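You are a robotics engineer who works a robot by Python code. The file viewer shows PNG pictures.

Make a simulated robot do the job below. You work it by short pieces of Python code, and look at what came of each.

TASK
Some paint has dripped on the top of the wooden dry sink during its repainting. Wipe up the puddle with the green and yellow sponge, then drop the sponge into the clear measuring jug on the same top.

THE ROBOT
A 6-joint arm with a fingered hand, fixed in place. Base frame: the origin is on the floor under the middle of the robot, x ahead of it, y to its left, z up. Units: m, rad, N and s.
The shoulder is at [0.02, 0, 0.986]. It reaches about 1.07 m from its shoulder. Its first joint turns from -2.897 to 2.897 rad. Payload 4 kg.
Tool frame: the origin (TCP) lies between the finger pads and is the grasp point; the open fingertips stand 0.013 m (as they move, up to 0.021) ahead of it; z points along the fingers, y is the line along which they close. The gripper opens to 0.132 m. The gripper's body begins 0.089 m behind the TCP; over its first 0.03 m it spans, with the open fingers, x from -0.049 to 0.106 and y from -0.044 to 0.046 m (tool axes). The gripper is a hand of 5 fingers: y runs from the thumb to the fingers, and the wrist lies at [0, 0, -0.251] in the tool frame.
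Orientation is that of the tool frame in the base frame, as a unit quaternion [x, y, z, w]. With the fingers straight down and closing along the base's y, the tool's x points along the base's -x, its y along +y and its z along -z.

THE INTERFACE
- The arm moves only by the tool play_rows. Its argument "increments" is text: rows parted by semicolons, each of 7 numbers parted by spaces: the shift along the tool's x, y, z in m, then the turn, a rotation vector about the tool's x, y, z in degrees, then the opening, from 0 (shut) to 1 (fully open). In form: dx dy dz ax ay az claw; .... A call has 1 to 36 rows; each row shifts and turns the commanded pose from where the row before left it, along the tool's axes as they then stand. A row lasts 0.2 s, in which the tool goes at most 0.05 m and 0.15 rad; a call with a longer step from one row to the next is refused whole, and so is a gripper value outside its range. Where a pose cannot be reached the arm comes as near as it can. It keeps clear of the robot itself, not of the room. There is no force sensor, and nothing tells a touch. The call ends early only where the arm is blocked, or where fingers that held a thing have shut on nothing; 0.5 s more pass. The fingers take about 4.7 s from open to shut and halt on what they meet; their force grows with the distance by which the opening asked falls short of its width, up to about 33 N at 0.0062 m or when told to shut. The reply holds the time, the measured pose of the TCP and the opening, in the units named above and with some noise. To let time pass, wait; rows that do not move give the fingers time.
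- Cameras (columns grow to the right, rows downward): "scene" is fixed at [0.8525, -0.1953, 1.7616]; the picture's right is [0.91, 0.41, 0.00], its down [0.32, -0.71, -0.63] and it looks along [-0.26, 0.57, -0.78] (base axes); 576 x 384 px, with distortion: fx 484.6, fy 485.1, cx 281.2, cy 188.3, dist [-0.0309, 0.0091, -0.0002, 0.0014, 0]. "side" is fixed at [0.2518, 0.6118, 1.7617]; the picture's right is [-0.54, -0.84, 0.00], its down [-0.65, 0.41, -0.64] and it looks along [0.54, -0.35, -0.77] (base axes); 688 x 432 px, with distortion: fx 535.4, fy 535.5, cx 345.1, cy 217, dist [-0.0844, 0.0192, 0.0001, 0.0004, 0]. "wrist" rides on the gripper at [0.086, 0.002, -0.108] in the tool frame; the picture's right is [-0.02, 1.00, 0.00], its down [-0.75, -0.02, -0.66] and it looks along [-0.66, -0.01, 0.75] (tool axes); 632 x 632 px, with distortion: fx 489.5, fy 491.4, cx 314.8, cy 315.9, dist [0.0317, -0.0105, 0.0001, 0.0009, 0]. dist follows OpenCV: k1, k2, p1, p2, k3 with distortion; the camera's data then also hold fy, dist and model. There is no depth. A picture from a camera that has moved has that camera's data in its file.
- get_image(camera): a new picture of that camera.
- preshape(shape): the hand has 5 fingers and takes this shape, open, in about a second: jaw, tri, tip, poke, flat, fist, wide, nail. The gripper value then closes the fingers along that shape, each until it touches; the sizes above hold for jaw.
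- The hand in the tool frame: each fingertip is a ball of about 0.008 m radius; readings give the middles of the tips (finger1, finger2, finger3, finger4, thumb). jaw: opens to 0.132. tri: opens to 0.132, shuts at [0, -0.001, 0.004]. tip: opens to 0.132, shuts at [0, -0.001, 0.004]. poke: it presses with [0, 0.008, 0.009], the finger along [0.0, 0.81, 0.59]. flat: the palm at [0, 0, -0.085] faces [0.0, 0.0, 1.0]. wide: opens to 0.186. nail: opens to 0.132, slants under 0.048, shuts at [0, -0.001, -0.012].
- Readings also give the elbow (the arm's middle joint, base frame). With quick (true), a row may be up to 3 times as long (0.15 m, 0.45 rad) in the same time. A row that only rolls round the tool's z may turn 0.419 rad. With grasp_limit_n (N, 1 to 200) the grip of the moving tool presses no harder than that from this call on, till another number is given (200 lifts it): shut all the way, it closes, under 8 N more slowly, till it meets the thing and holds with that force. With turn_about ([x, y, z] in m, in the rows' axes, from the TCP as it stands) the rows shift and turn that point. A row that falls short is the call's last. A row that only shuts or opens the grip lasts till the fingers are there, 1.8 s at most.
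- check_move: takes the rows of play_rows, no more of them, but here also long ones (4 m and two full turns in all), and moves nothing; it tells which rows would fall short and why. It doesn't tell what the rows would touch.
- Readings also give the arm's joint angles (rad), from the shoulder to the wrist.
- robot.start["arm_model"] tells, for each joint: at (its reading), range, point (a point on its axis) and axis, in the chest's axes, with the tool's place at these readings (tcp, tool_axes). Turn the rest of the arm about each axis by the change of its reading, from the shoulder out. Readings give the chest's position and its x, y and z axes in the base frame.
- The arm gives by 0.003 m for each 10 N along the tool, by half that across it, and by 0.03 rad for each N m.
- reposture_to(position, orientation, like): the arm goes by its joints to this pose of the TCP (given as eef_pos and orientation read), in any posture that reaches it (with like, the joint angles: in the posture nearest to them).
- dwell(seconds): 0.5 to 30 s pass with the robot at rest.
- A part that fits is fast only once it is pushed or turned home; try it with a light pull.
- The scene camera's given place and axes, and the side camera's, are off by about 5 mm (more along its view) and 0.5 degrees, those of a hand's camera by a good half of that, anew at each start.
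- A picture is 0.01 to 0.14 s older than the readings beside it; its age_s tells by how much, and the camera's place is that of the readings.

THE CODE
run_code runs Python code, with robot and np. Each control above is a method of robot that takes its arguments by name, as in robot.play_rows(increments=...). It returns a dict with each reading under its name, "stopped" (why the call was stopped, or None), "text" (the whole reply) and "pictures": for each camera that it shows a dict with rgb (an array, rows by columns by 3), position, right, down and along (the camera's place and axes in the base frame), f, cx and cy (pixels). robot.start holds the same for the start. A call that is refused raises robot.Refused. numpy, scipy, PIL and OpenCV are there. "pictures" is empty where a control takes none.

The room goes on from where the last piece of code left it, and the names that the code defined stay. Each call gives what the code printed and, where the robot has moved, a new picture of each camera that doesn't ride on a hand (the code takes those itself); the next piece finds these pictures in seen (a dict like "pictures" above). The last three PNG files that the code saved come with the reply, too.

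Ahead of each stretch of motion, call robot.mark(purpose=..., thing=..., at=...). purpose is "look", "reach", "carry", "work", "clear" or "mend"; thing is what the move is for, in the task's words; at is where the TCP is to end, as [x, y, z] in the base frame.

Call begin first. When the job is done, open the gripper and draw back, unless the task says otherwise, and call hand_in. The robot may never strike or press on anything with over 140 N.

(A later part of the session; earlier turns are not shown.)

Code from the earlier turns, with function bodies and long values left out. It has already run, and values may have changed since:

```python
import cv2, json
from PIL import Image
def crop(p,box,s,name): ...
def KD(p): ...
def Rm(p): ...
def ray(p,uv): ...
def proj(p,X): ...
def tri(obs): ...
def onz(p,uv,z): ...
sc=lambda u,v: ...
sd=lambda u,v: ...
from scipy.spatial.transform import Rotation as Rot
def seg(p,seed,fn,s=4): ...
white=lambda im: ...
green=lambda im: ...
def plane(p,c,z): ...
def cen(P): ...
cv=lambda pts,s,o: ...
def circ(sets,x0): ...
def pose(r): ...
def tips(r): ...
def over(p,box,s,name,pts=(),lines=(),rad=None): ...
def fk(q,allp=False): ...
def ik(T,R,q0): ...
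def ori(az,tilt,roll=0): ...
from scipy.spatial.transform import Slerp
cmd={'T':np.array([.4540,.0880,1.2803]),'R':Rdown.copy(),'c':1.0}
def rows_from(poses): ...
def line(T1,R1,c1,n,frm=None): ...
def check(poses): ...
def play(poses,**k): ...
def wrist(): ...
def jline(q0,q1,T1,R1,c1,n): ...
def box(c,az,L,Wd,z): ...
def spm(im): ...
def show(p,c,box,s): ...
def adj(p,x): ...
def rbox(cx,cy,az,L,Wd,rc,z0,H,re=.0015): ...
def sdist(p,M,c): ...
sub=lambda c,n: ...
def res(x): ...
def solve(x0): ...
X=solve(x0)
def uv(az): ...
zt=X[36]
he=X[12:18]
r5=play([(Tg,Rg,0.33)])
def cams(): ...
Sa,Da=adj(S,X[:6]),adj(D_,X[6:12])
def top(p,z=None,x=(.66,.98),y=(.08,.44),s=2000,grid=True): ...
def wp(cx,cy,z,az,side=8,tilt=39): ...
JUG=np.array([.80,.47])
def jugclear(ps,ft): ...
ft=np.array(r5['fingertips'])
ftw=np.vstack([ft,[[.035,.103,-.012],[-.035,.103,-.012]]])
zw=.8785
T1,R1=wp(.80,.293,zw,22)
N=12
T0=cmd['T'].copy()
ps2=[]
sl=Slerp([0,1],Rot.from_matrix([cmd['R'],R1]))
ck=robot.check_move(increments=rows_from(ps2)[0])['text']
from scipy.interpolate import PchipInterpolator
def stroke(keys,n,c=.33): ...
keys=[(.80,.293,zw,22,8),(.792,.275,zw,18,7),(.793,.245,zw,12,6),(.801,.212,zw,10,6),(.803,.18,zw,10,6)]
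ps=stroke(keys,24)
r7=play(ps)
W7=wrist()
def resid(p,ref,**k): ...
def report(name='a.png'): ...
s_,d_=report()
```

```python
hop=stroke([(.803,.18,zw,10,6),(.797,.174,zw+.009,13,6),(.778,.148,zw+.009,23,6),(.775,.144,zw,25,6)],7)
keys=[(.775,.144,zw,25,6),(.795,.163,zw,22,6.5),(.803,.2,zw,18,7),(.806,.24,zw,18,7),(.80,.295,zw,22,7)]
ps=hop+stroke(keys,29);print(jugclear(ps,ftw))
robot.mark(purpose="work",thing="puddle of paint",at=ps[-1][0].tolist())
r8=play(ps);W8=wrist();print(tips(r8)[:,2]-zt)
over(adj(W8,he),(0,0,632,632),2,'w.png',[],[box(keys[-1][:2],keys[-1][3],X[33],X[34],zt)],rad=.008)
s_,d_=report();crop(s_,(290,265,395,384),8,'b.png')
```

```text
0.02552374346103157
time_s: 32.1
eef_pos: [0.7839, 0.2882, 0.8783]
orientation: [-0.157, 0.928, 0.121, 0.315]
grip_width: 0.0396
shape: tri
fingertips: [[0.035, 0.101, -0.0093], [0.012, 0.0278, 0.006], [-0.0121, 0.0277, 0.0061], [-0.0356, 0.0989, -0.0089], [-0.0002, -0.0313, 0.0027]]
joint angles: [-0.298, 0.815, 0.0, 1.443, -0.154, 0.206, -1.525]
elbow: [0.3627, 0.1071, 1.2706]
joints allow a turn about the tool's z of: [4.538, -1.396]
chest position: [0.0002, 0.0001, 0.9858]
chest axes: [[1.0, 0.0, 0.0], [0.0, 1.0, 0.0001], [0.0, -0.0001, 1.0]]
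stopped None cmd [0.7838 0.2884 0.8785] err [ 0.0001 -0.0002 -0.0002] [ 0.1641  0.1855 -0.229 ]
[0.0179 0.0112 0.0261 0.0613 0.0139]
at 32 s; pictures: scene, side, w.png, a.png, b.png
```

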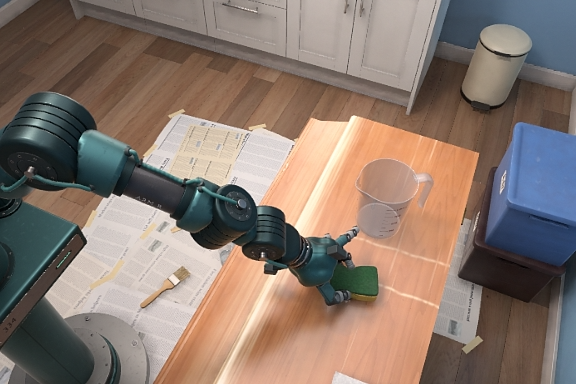

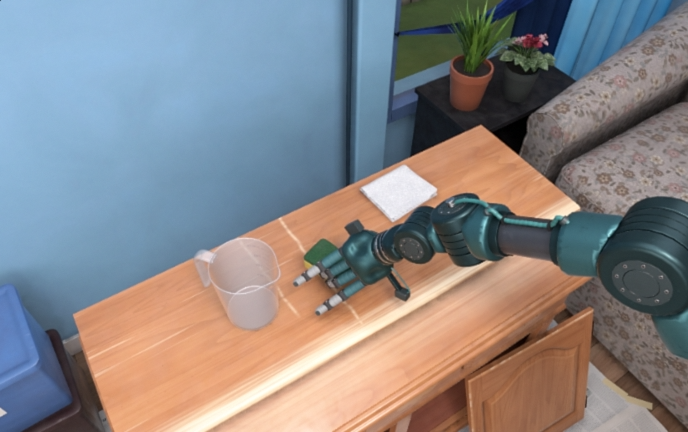

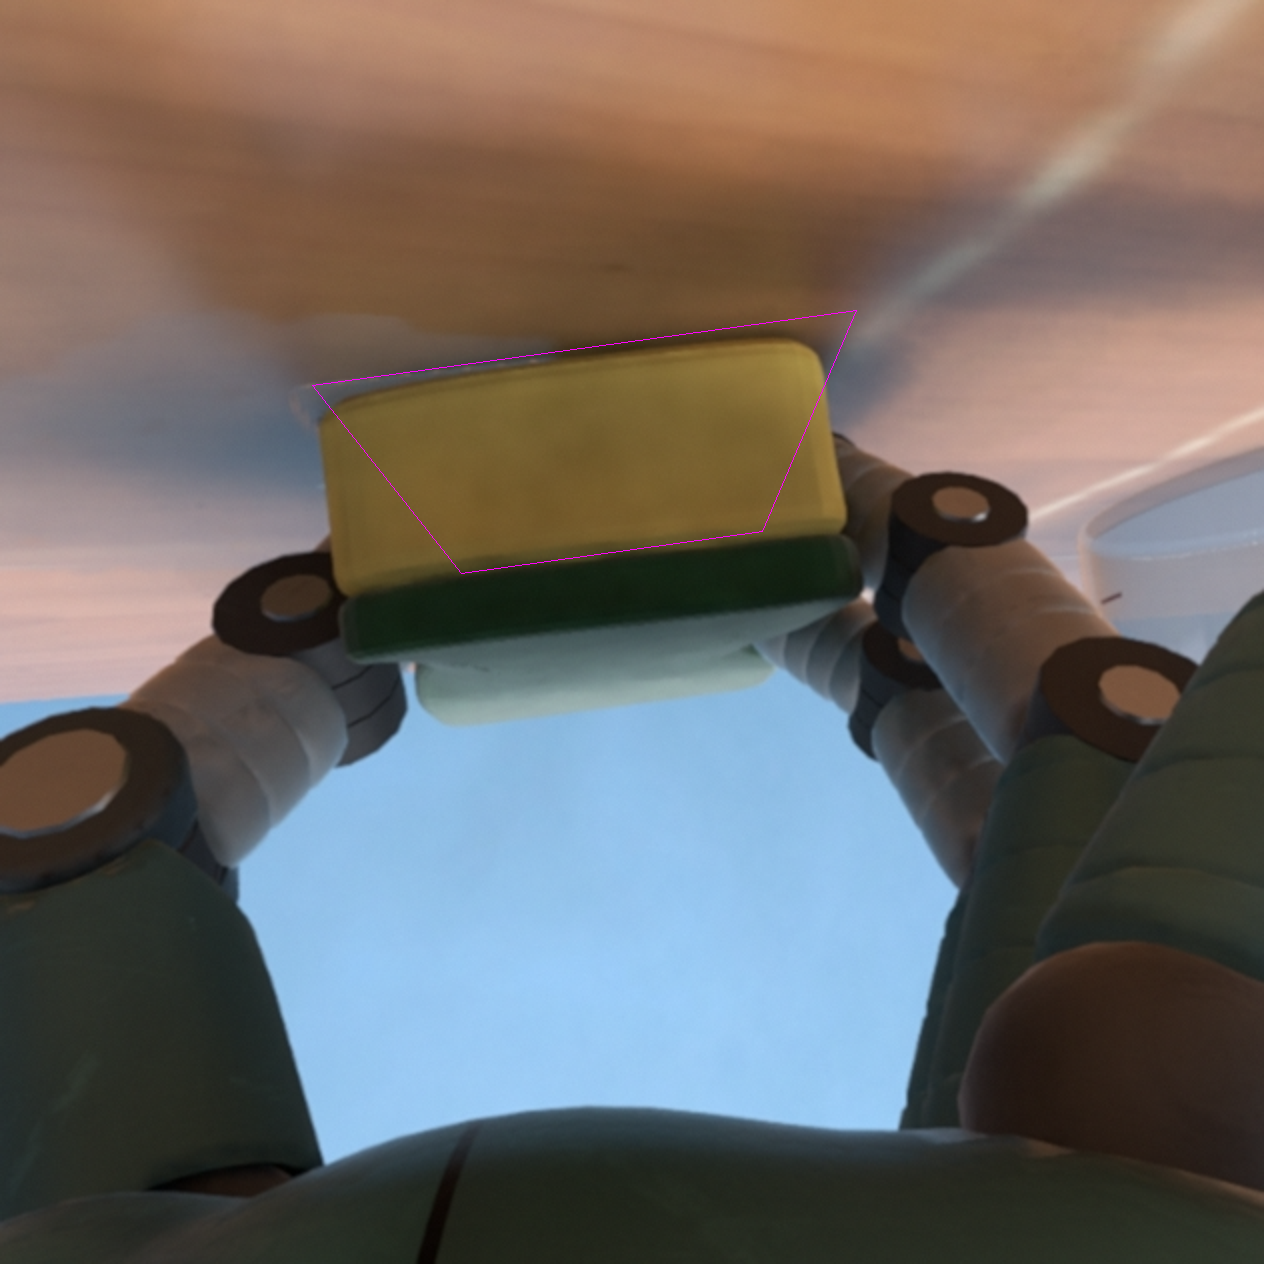

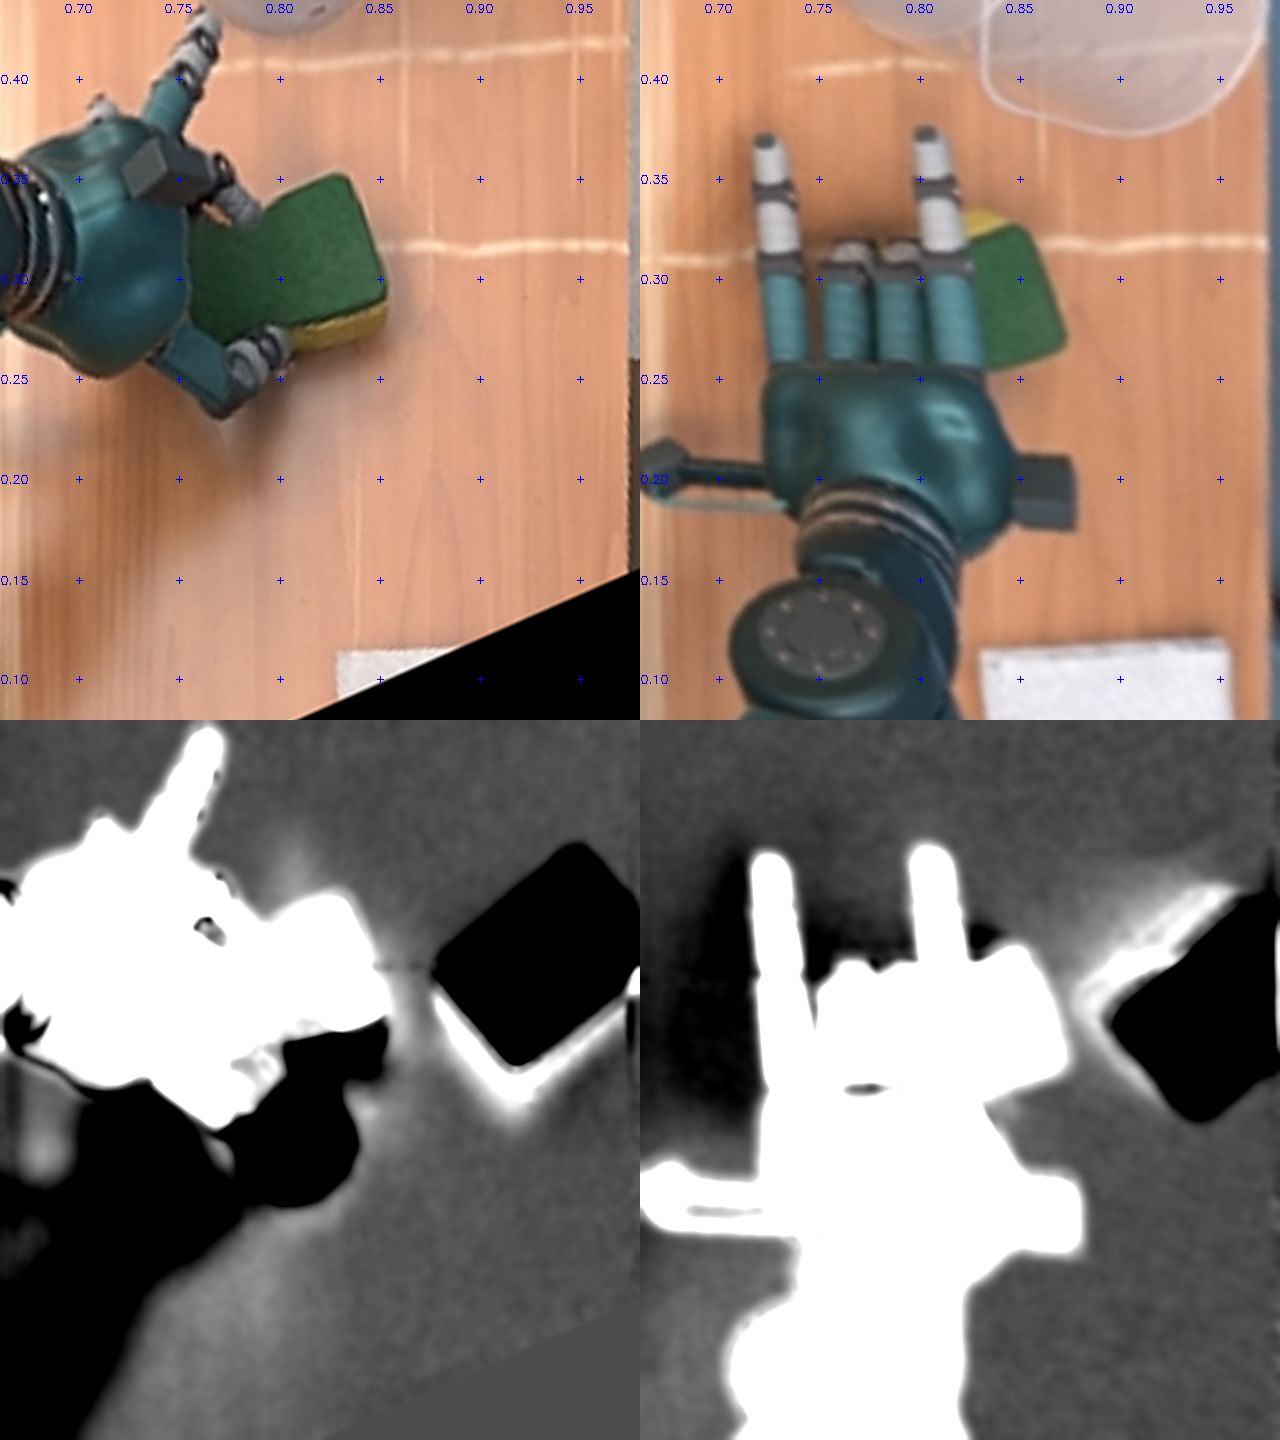

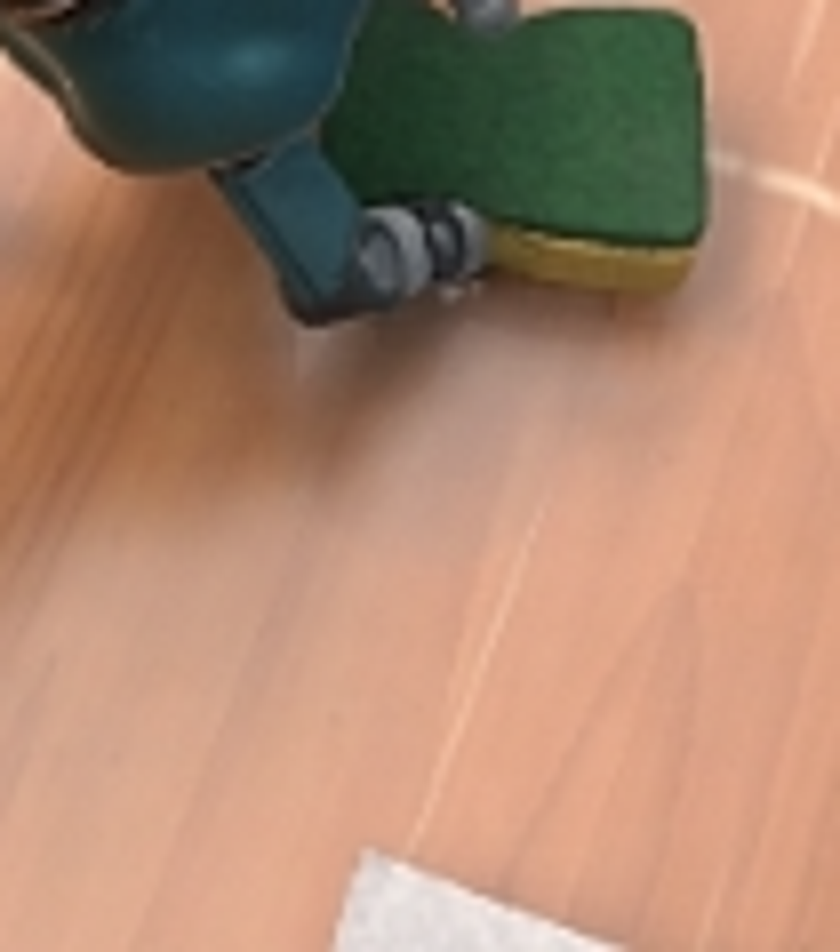

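```python
H={8:(s_,d_)}
z2=zw-.0015
A=stroke([(.80,.295,zw,22,7),(.783,.278,z2,17,8),(.78,.24,z2,12,8),(.787,.205,z2,10,8),(.805,.19,z2,10,8)],12)
B=stroke([(.805,.19,z2,10,8),(.817,.21,z2,10,8),(.817,.255,z2,16,8),(.803,.292,z2,22,8)],12)
C_=stroke([(.803,.292,z2,22,8),(.795,.26,z2,15,8),(.798,.22,z2,10,8),(.803,.18,z2,10,8)],12)
ps=A+B+C_;print(jugclear(ps,ftw))
robot.mark(purpose="work",thing="puddle of paint",at=ps[-1][0].tolist())
r9=play(ps);W9=wrist();print(tips(r9)[:,2]-zt)
over(adj(W9,he),(0,0,632,632),2,'w.png',[],[box((.803,.18),10,X[33],X[34],zt)],rad=.008)
s_,d_=H[9]=report();crop(s_,(290,270,390,370),9,'b.png')
```

```text
0.027771896168858876
time_s: 39.7
eef_pos: [0.786, 0.176, 0.8781]
orientation: [-0.06, 0.938, 0.095, 0.327]
grip_width: 0.0378
shape: tri
fingertips: [[0.035, 0.101, -0.0093], [0.012, 0.0278, 0.006], [-0.0121, 0.0277, 0.0061], [-0.0356, 0.0989, -0.0089], [0.0004, -0.0312, 0.0037]]
joint angles: [-0.183, 0.756, 0.0, 1.581, -0.103, 0.117, -1.466]
elbow: [0.3553, 0.0606, 1.2872]
joints allow a turn about the tool's z of: [4.363, -1.396]
chest position: [0.0001, 0.0002, 0.9858]
chest axes: [[1.0, 0.0, 0.0001], [0.0, 1.0, 0.0], [-0.0001, 0.0, 1.0]]
stopped None cmd [0.7858 0.177  0.877 ] err [ 0.0002 -0.001   0.0011] [ 0.0199 -0.1481  0.1456]
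[0.0189 0.0114 0.0264 0.0625 0.0122]
at 40 s; pictures: scene, side, w.png, a.png, b.png
```

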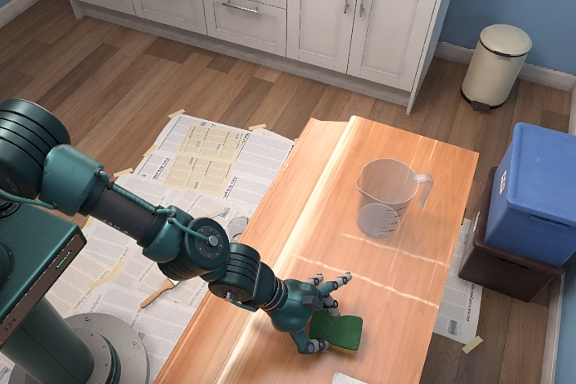

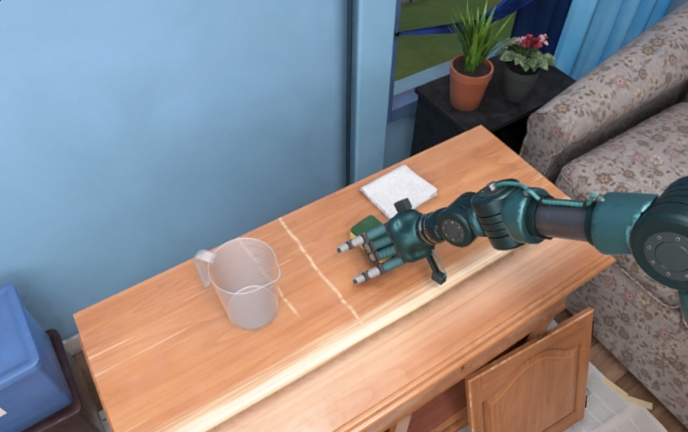

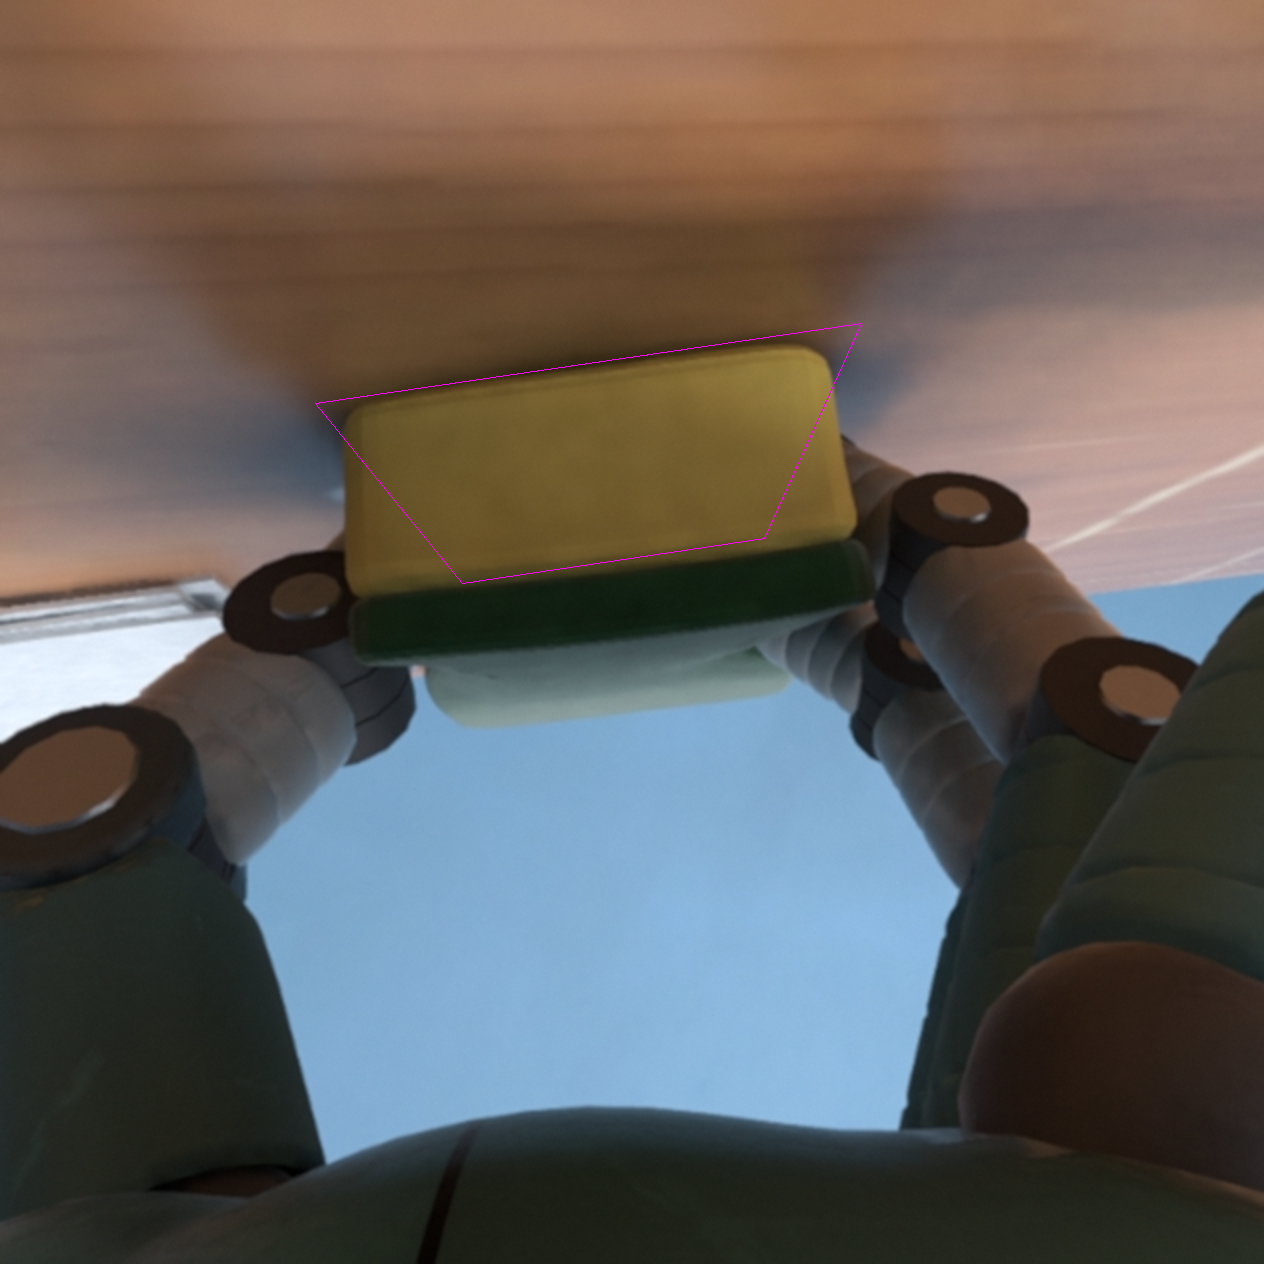

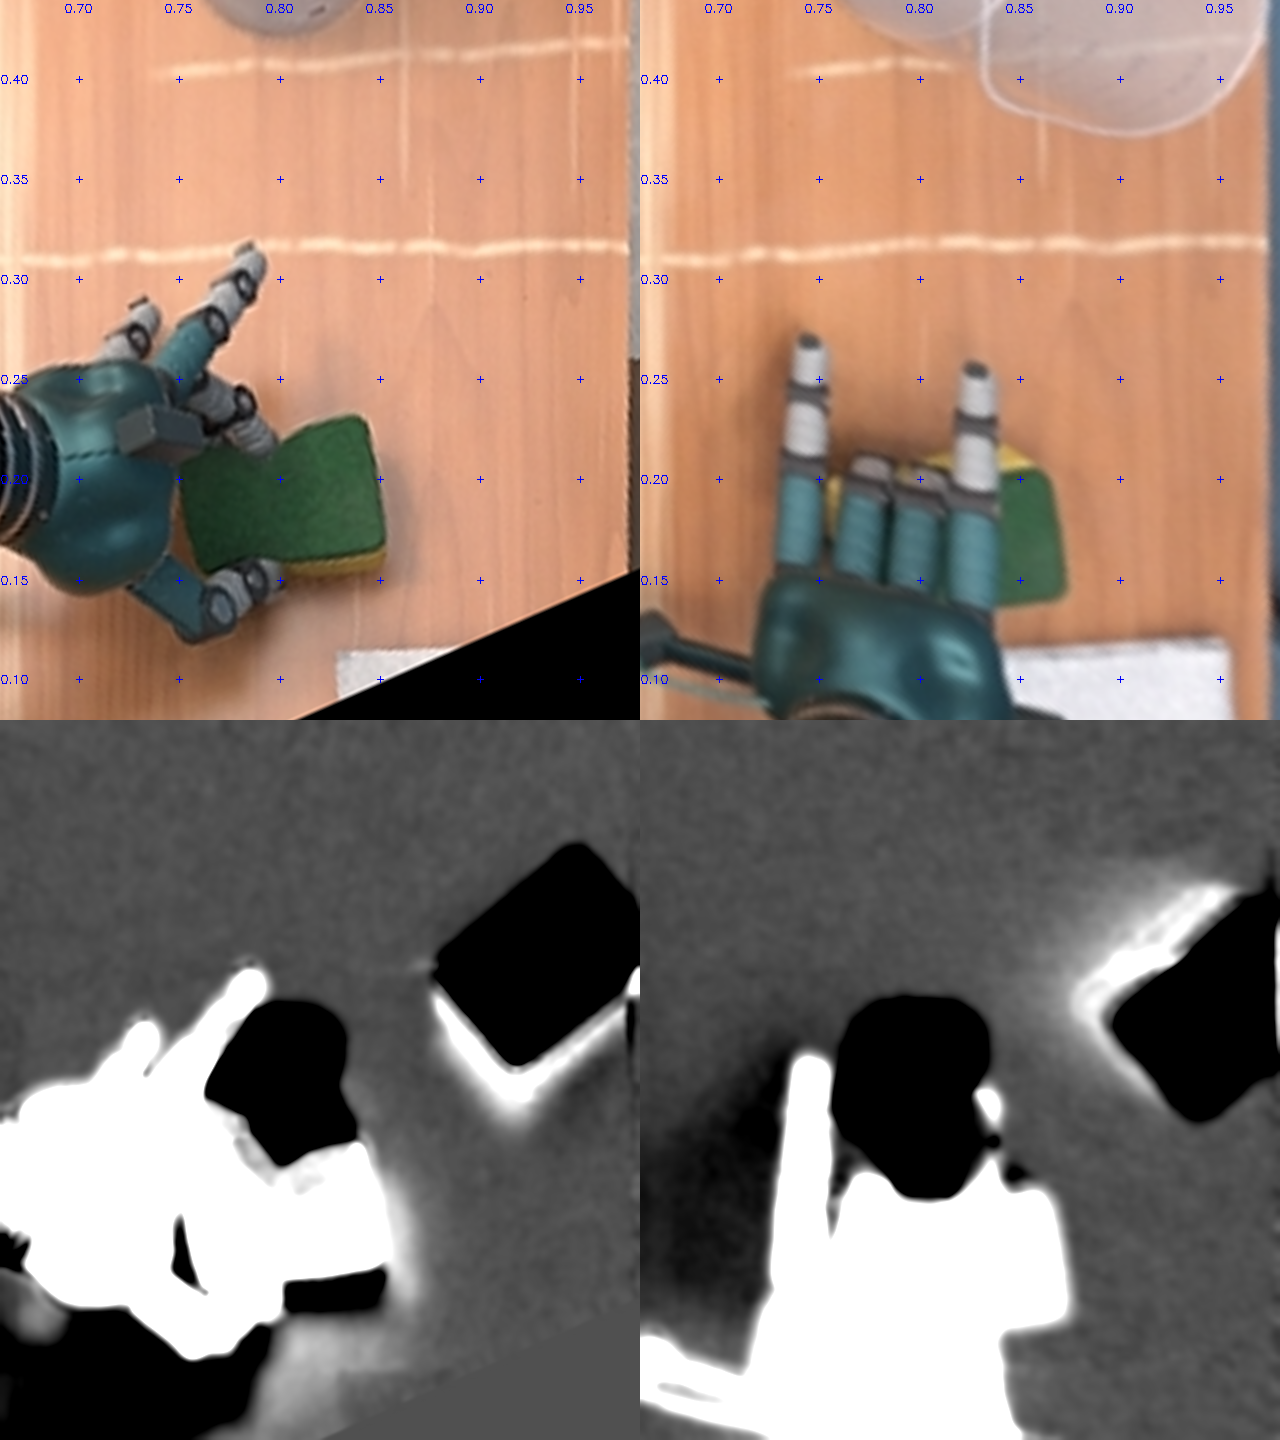

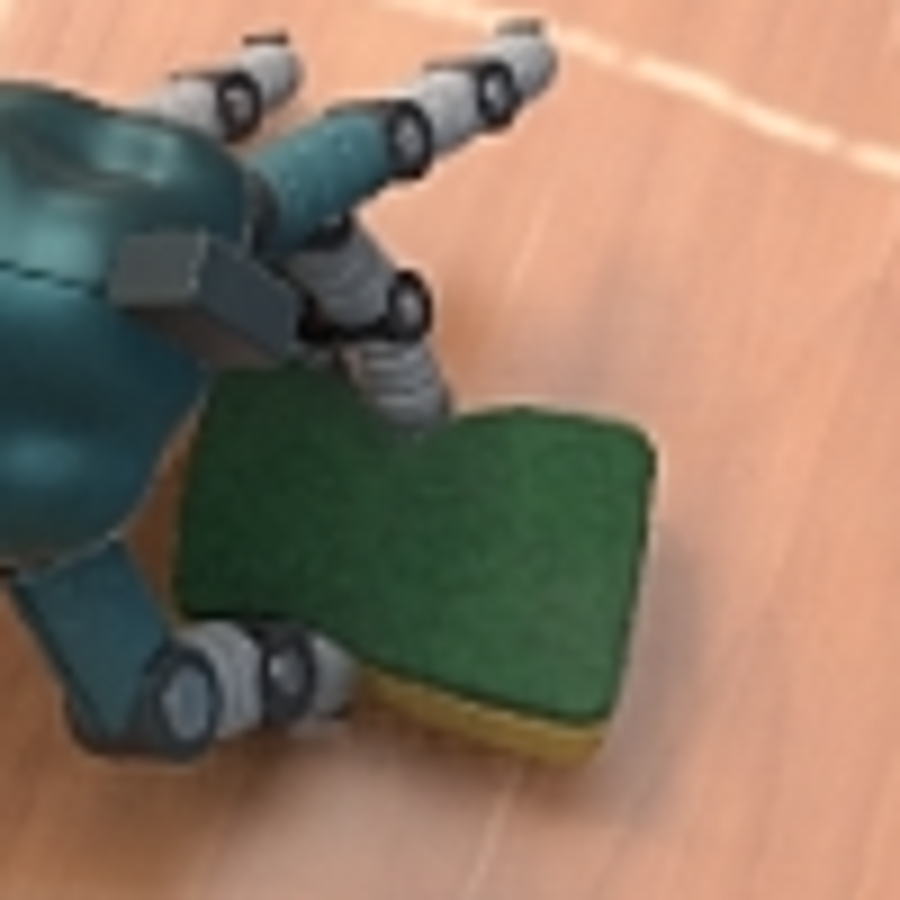

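```python
def ratio(p,g=1800,**k):
    A=cv2.GaussianBlur(top(p,grid=False,**k).astype(np.float32),(0,0),3)+1
    d=A[...,2]/A[...,0];d-=np.median(d[250:420,380:560]);g=np.clip(110+d*g,0,255).astype(np.uint8);return np.dstack([g]*3)
Image.fromarray(np.hstack([ratio(s_),ratio(d_)])).save('a.png')
def en(p):
    A=p['rgb'][100:300,400:632].astype(np.float32);A=cv2.GaussianBlur(A,(0,0),1);d=A[...,2]/A[...,0];g=np.clip(128+(d-np.median(d))*700,0,255).astype(np.uint8)
    return cv2.resize(g,None,fx=3,fy=3)
Image.fromarray(np.hstack([en(W7),en(W9)])).save('b.png')
```

```text
at 40 s; pictures: a.png, b.png
```

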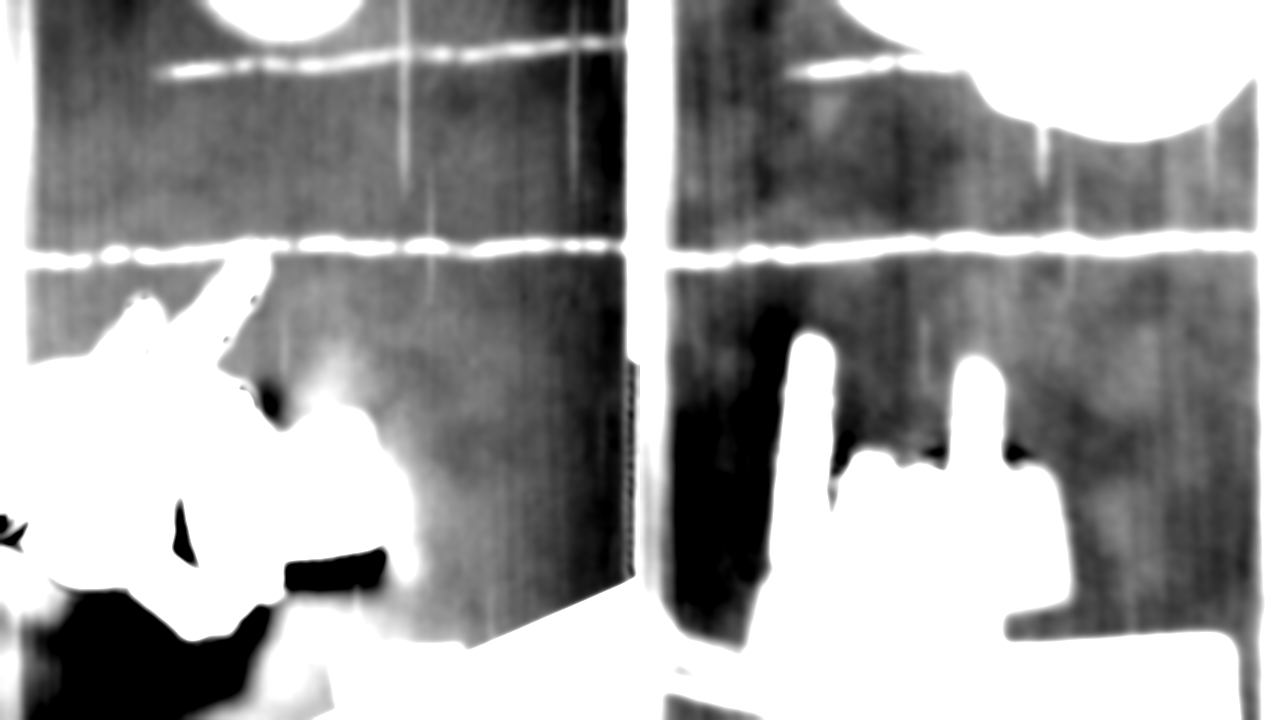

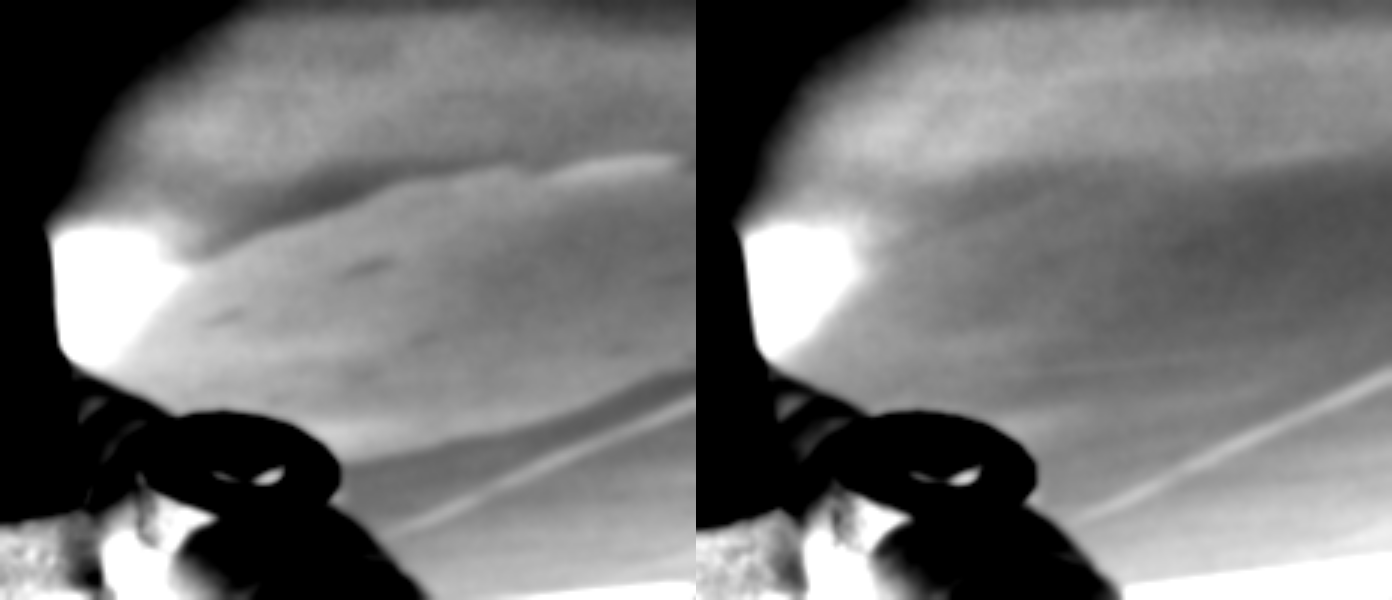

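```python
hop=stroke([(.803,.18,z2,10,8),(.797,.174,zw+.009,13,7),(.778,.148,zw+.009,23,6.5),(.775,.144,zw,25,6.5)],6)
last=stroke([(.775,.144,zw,25,6.5),(.795,.163,zw,22,6.5),(.803,.2,zw,20,6.5),(.805,.228,zw,20,6.5),(.805,.24,zw+.008,20,6.5)],12)
psA=hop+last
# sponge in the tool frame
Tw,Rw=wp(.8,.25,.881,20,side=4,tilt=40)
spT=(rbox(.8,.25,np.radians(20),.0925,.064,.006,zt,.031)-Tw)@Rw;cT=spT.mean(0);print(cT)
Rj=ori(31,50,180);Tj=np.r_[JUG-(Rj@cT)[:2],1.10]
print(Tj,(Tj+spT@Rj.T).min(0),(Tj+spT@Rj.T).max(0))
T0,R0,_=psA[-1];N=28
v=np.minimum(np.minimum(np.arange(1,N+1)**1.6/8**1.6,np.arange(N,0,-1)/3),1);sr=np.cumsum(v)/v.sum()
sl=Slerp([0,1],Rot.from_matrix([R0,ori(31,50)]))
B=[T0,T0+[0,.02,.15],Tj+[0,-.16,.05],Tj];psB=[]
vv=np.minimum(np.minimum(np.arange(1,N+1)/2,np.arange(N,0,-1)/5),1);ss=np.cumsum(vv)/vv.sum()
for s,q in zip(ss,sr):
    s=min(s,1);t=(1-s)**3*B[0]+3*(1-s)**2*s*B[1]+3*(1-s)*s*s*B[2]+s**3*B[3]
    psB.append((t,sl(3*s*s-2*s**3).as_matrix()@Rot.from_euler('z',180*q,degrees=True).as_matrix(),.33))
body=np.array([[x,y,z] for x in(-.075,.106) for y in(-.025,.025) for z in(-.089,-.13)]+[[x,y,-.085] for x in(-.051,.051) for y in(-.046,.046)])
allp=np.vstack([ftw,body,spT])
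def jd(P):
    r=np.linalg.norm(P[:,:2]-JUG,axis=1)-.073;h=P[:,2]-1.005;return np.hypot(np.maximum(r,0),np.maximum(h,0)).min()
pT,pR=T0,R0
for t,R,c in psB:
    P=t+allp@R.T;print(t,'step %.3f %.3f top %.3f jug %.3f'%(np.linalg.norm(t-pT),Rot.from_matrix(pR.T@R).magnitude(),P[:,2].min()-zt,jd(P)));pT,pR=t,R
check([psA[5],psA[-1]]+psB+[(Tj-[0,0,.068],Rj,.33)])
```

```text
[-0.0089 -0.0005  0.0166]
[0.7942 0.466  1.1   ] [0.7696 0.4355 1.0363] [0.8304 0.5045 1.1288]
[0.7886 0.2352 0.8953] step 0.009 0.005 top 0.012 jug 0.065
[0.7886 0.2379 0.9126] step 0.017 0.013 top 0.029 jug 0.062
[0.7887 0.2409 0.9294] step 0.017 0.025 top 0.045 jug 0.059
[0.7888 0.2443 0.9459] step 0.017 0.041 top 0.061 jug 0.056
[0.789  0.248  0.9618] step 0.016 0.059 top 0.076 jug 0.054
[0.7892 0.2522 0.9772] step 0.016 0.080 top 0.089 jug 0.059
[0.7895 0.2568 0.992 ] step 0.016 0.103 top 0.101 jug 0.056
[0.7897 0.2619 1.0061] step 0.015 0.129 top 0.112 jug 0.055
[0.79   0.2675 1.0196] step 0.015 0.128 top 0.122 jug 0.061
[0.7903 0.2736 1.0324] step 0.014 0.128 top 0.131 jug 0.072
[0.7907 0.2803 1.0444] step 0.014 0.127 top 0.139 jug 0.087
[0.791  0.2876 1.0555] step 0.013 0.127 top 0.147 jug 0.088
[0.7913 0.2954 1.0658] step 0.013 0.127 top 0.154 jug 0.092
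[0.7917 0.3039 1.0752] step 0.013 0.127 top 0.160 jug 0.098
[0.792  0.3131 1.0836] step 0.012 0.127 top 0.165 jug 0.093
[0.7923 0.323  1.0911] step 0.012 0.127 top 0.170 jug 0.089
[0.7926 0.3336 1.0974] step 0.012 0.128 top 0.173 jug 0.083
[0.7929 0.3449 1.1027] step 0.013 0.128 top 0.177 jug 0.070
[0.7932 0.3571 1.1068] step 0.013 0.129 top 0.179 jug 0.057
[0.7934 0.37   1.1098] step 0.013 0.130 top 0.181 jug 0.045
[0.7937 0.3837 1.1115] step 0.014 0.131 top 0.182 jug 0.037
[0.7939 0.3984 1.112 ] step 0.015 0.132 top 0.182 jug 0.035
[0.794  0.4139 1.1111] step 0.016 0.133 top 0.181 jug 0.035
[0.7941 0.4303 1.1088] step 0.017 0.135 top 0.180 jug 0.034
[0.7942 0.4441 1.106 ] step 0.014 0.137 top 0.179 jug 0.032
[0.7942 0.4549 1.1033] step 0.011 0.138 top 0.178 jug 0.032
[0.7942 0.4622 1.1011] step 0.008 0.092 top 0.178 jug 0.031
[0.7942 0.466  1.1   ] step 0.004 0.046 top 0.178 jug 0.031
every row is in reach
fingertips at the last pose, as now bent (base frame): [[0.86, 0.388, 1.065], [0.82, 0.448, 1.037], [0.807, 0.44, 1.019], [0.821, 0.366, 1.011], [0.782, 0.494, 1.029]]
at 40 s; pictures: scene, side
```

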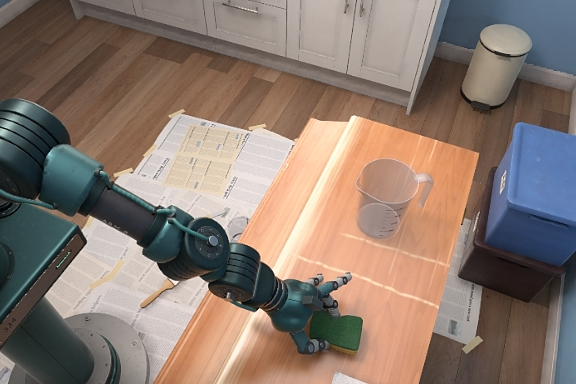

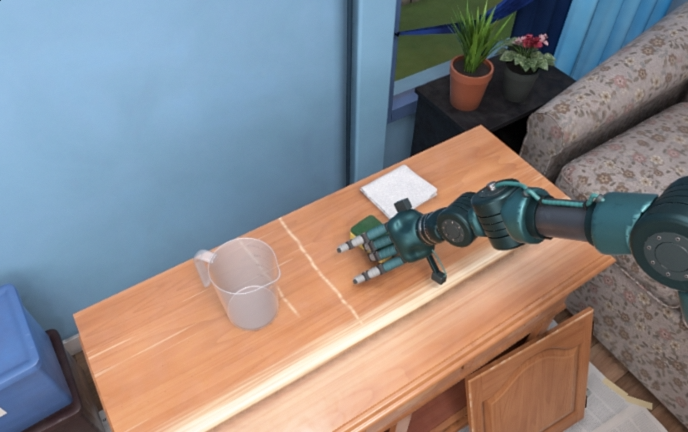

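```python
robot.mark(purpose="work",thing="puddle of paint",at=psA[-1][0].tolist())
r10=play(psA)
if r10['stopped'] is None and r10['grip_width']>.03:
    robot.mark(purpose="carry",thing="green and yellow sponge",at=Tj.tolist())
    r11=play(psB);W11=wrist()
    th=np.linspace(0,2*np.pi,40);ring=lambda r,z:np.c_[JUG[0]+r*np.cos(th),JUG[1]+r*np.sin(th),np.full(40,z)]
    over(adj(W11,he),(0,0,632,632),2,'w.png',[],[ring(.059,1.002),ring(.0485,.859)])
    s_,d_=H[11]=cams()
    Image.fromarray(np.vstack([np.hstack([top(s_),top(d_)]),np.hstack([ratio(s_,1300),ratio(d_,1300)])])).save('a.png')
    crop(s_,(320,90,460,250),6,'b.png')
```

```text
time_s: 43.8
eef_pos: [0.7885, 0.2338, 0.8858]
orientation: [-0.147, 0.93, 0.113, 0.318]
grip_width: 0.0386
shape: tri
fingertips: [[0.035, 0.101, -0.0093], [0.012, 0.0278, 0.006], [-0.0121, 0.0277, 0.0061], [-0.0356, 0.0989, -0.0089], [-0.0004, -0.032, 0.004]]
joint angles: [-0.225, 0.784, 0.0, 1.491, -0.173, 0.194, -1.566]
elbow: [0.3594, 0.079, 1.2795]
joints allow a turn about the tool's z of: [4.538, -1.396]
chest position: [0.0002, 0.0002, 0.9858]
chest axes: [[1.0, 0.0, 0.0], [0.0, 1.0, 0.0], [0.0, 0.0, 1.0]]
stopped None cmd [0.7886 0.234  0.8865] err [-0.0001 -0.0002 -0.0007] [0.1716 0.1081 0.3407]
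time_s: 49.9
eef_pos: [0.7945, 0.4656, 1.0999]
orientation: [0.873, 0.243, 0.407, -0.111]
grip_width: 0.0386
shape: tri
fingertips: [[0.035, 0.101, -0.0093], [0.012, 0.0278, 0.006], [-0.0121, 0.0277, 0.0061], [-0.0356, 0.0989, -0.0089], [-0.0004, -0.032, 0.004]]
joint angles: [-0.543, 0.792, 0.0, 0.932, 0.005, 0.546, 1.567]
elbow: [0.3228, 0.1848, 1.2786]
joints allow a turn about the tool's z of: [1.396, -4.538]
chest position: [0.0002, 0.0002, 0.9858]
chest axes: [[1.0, 0.0, 0.0], [0.0, 1.0, 0.0], [0.0, 0.0, 1.0]]
stopped None cmd [0.7942 0.466  1.1   ] err [ 0.0003 -0.0004 -0.0001] [-0.2339 -0.0555  0.0024]
at 50 s; pictures: scene, side, w.png, a.png, b.png
```

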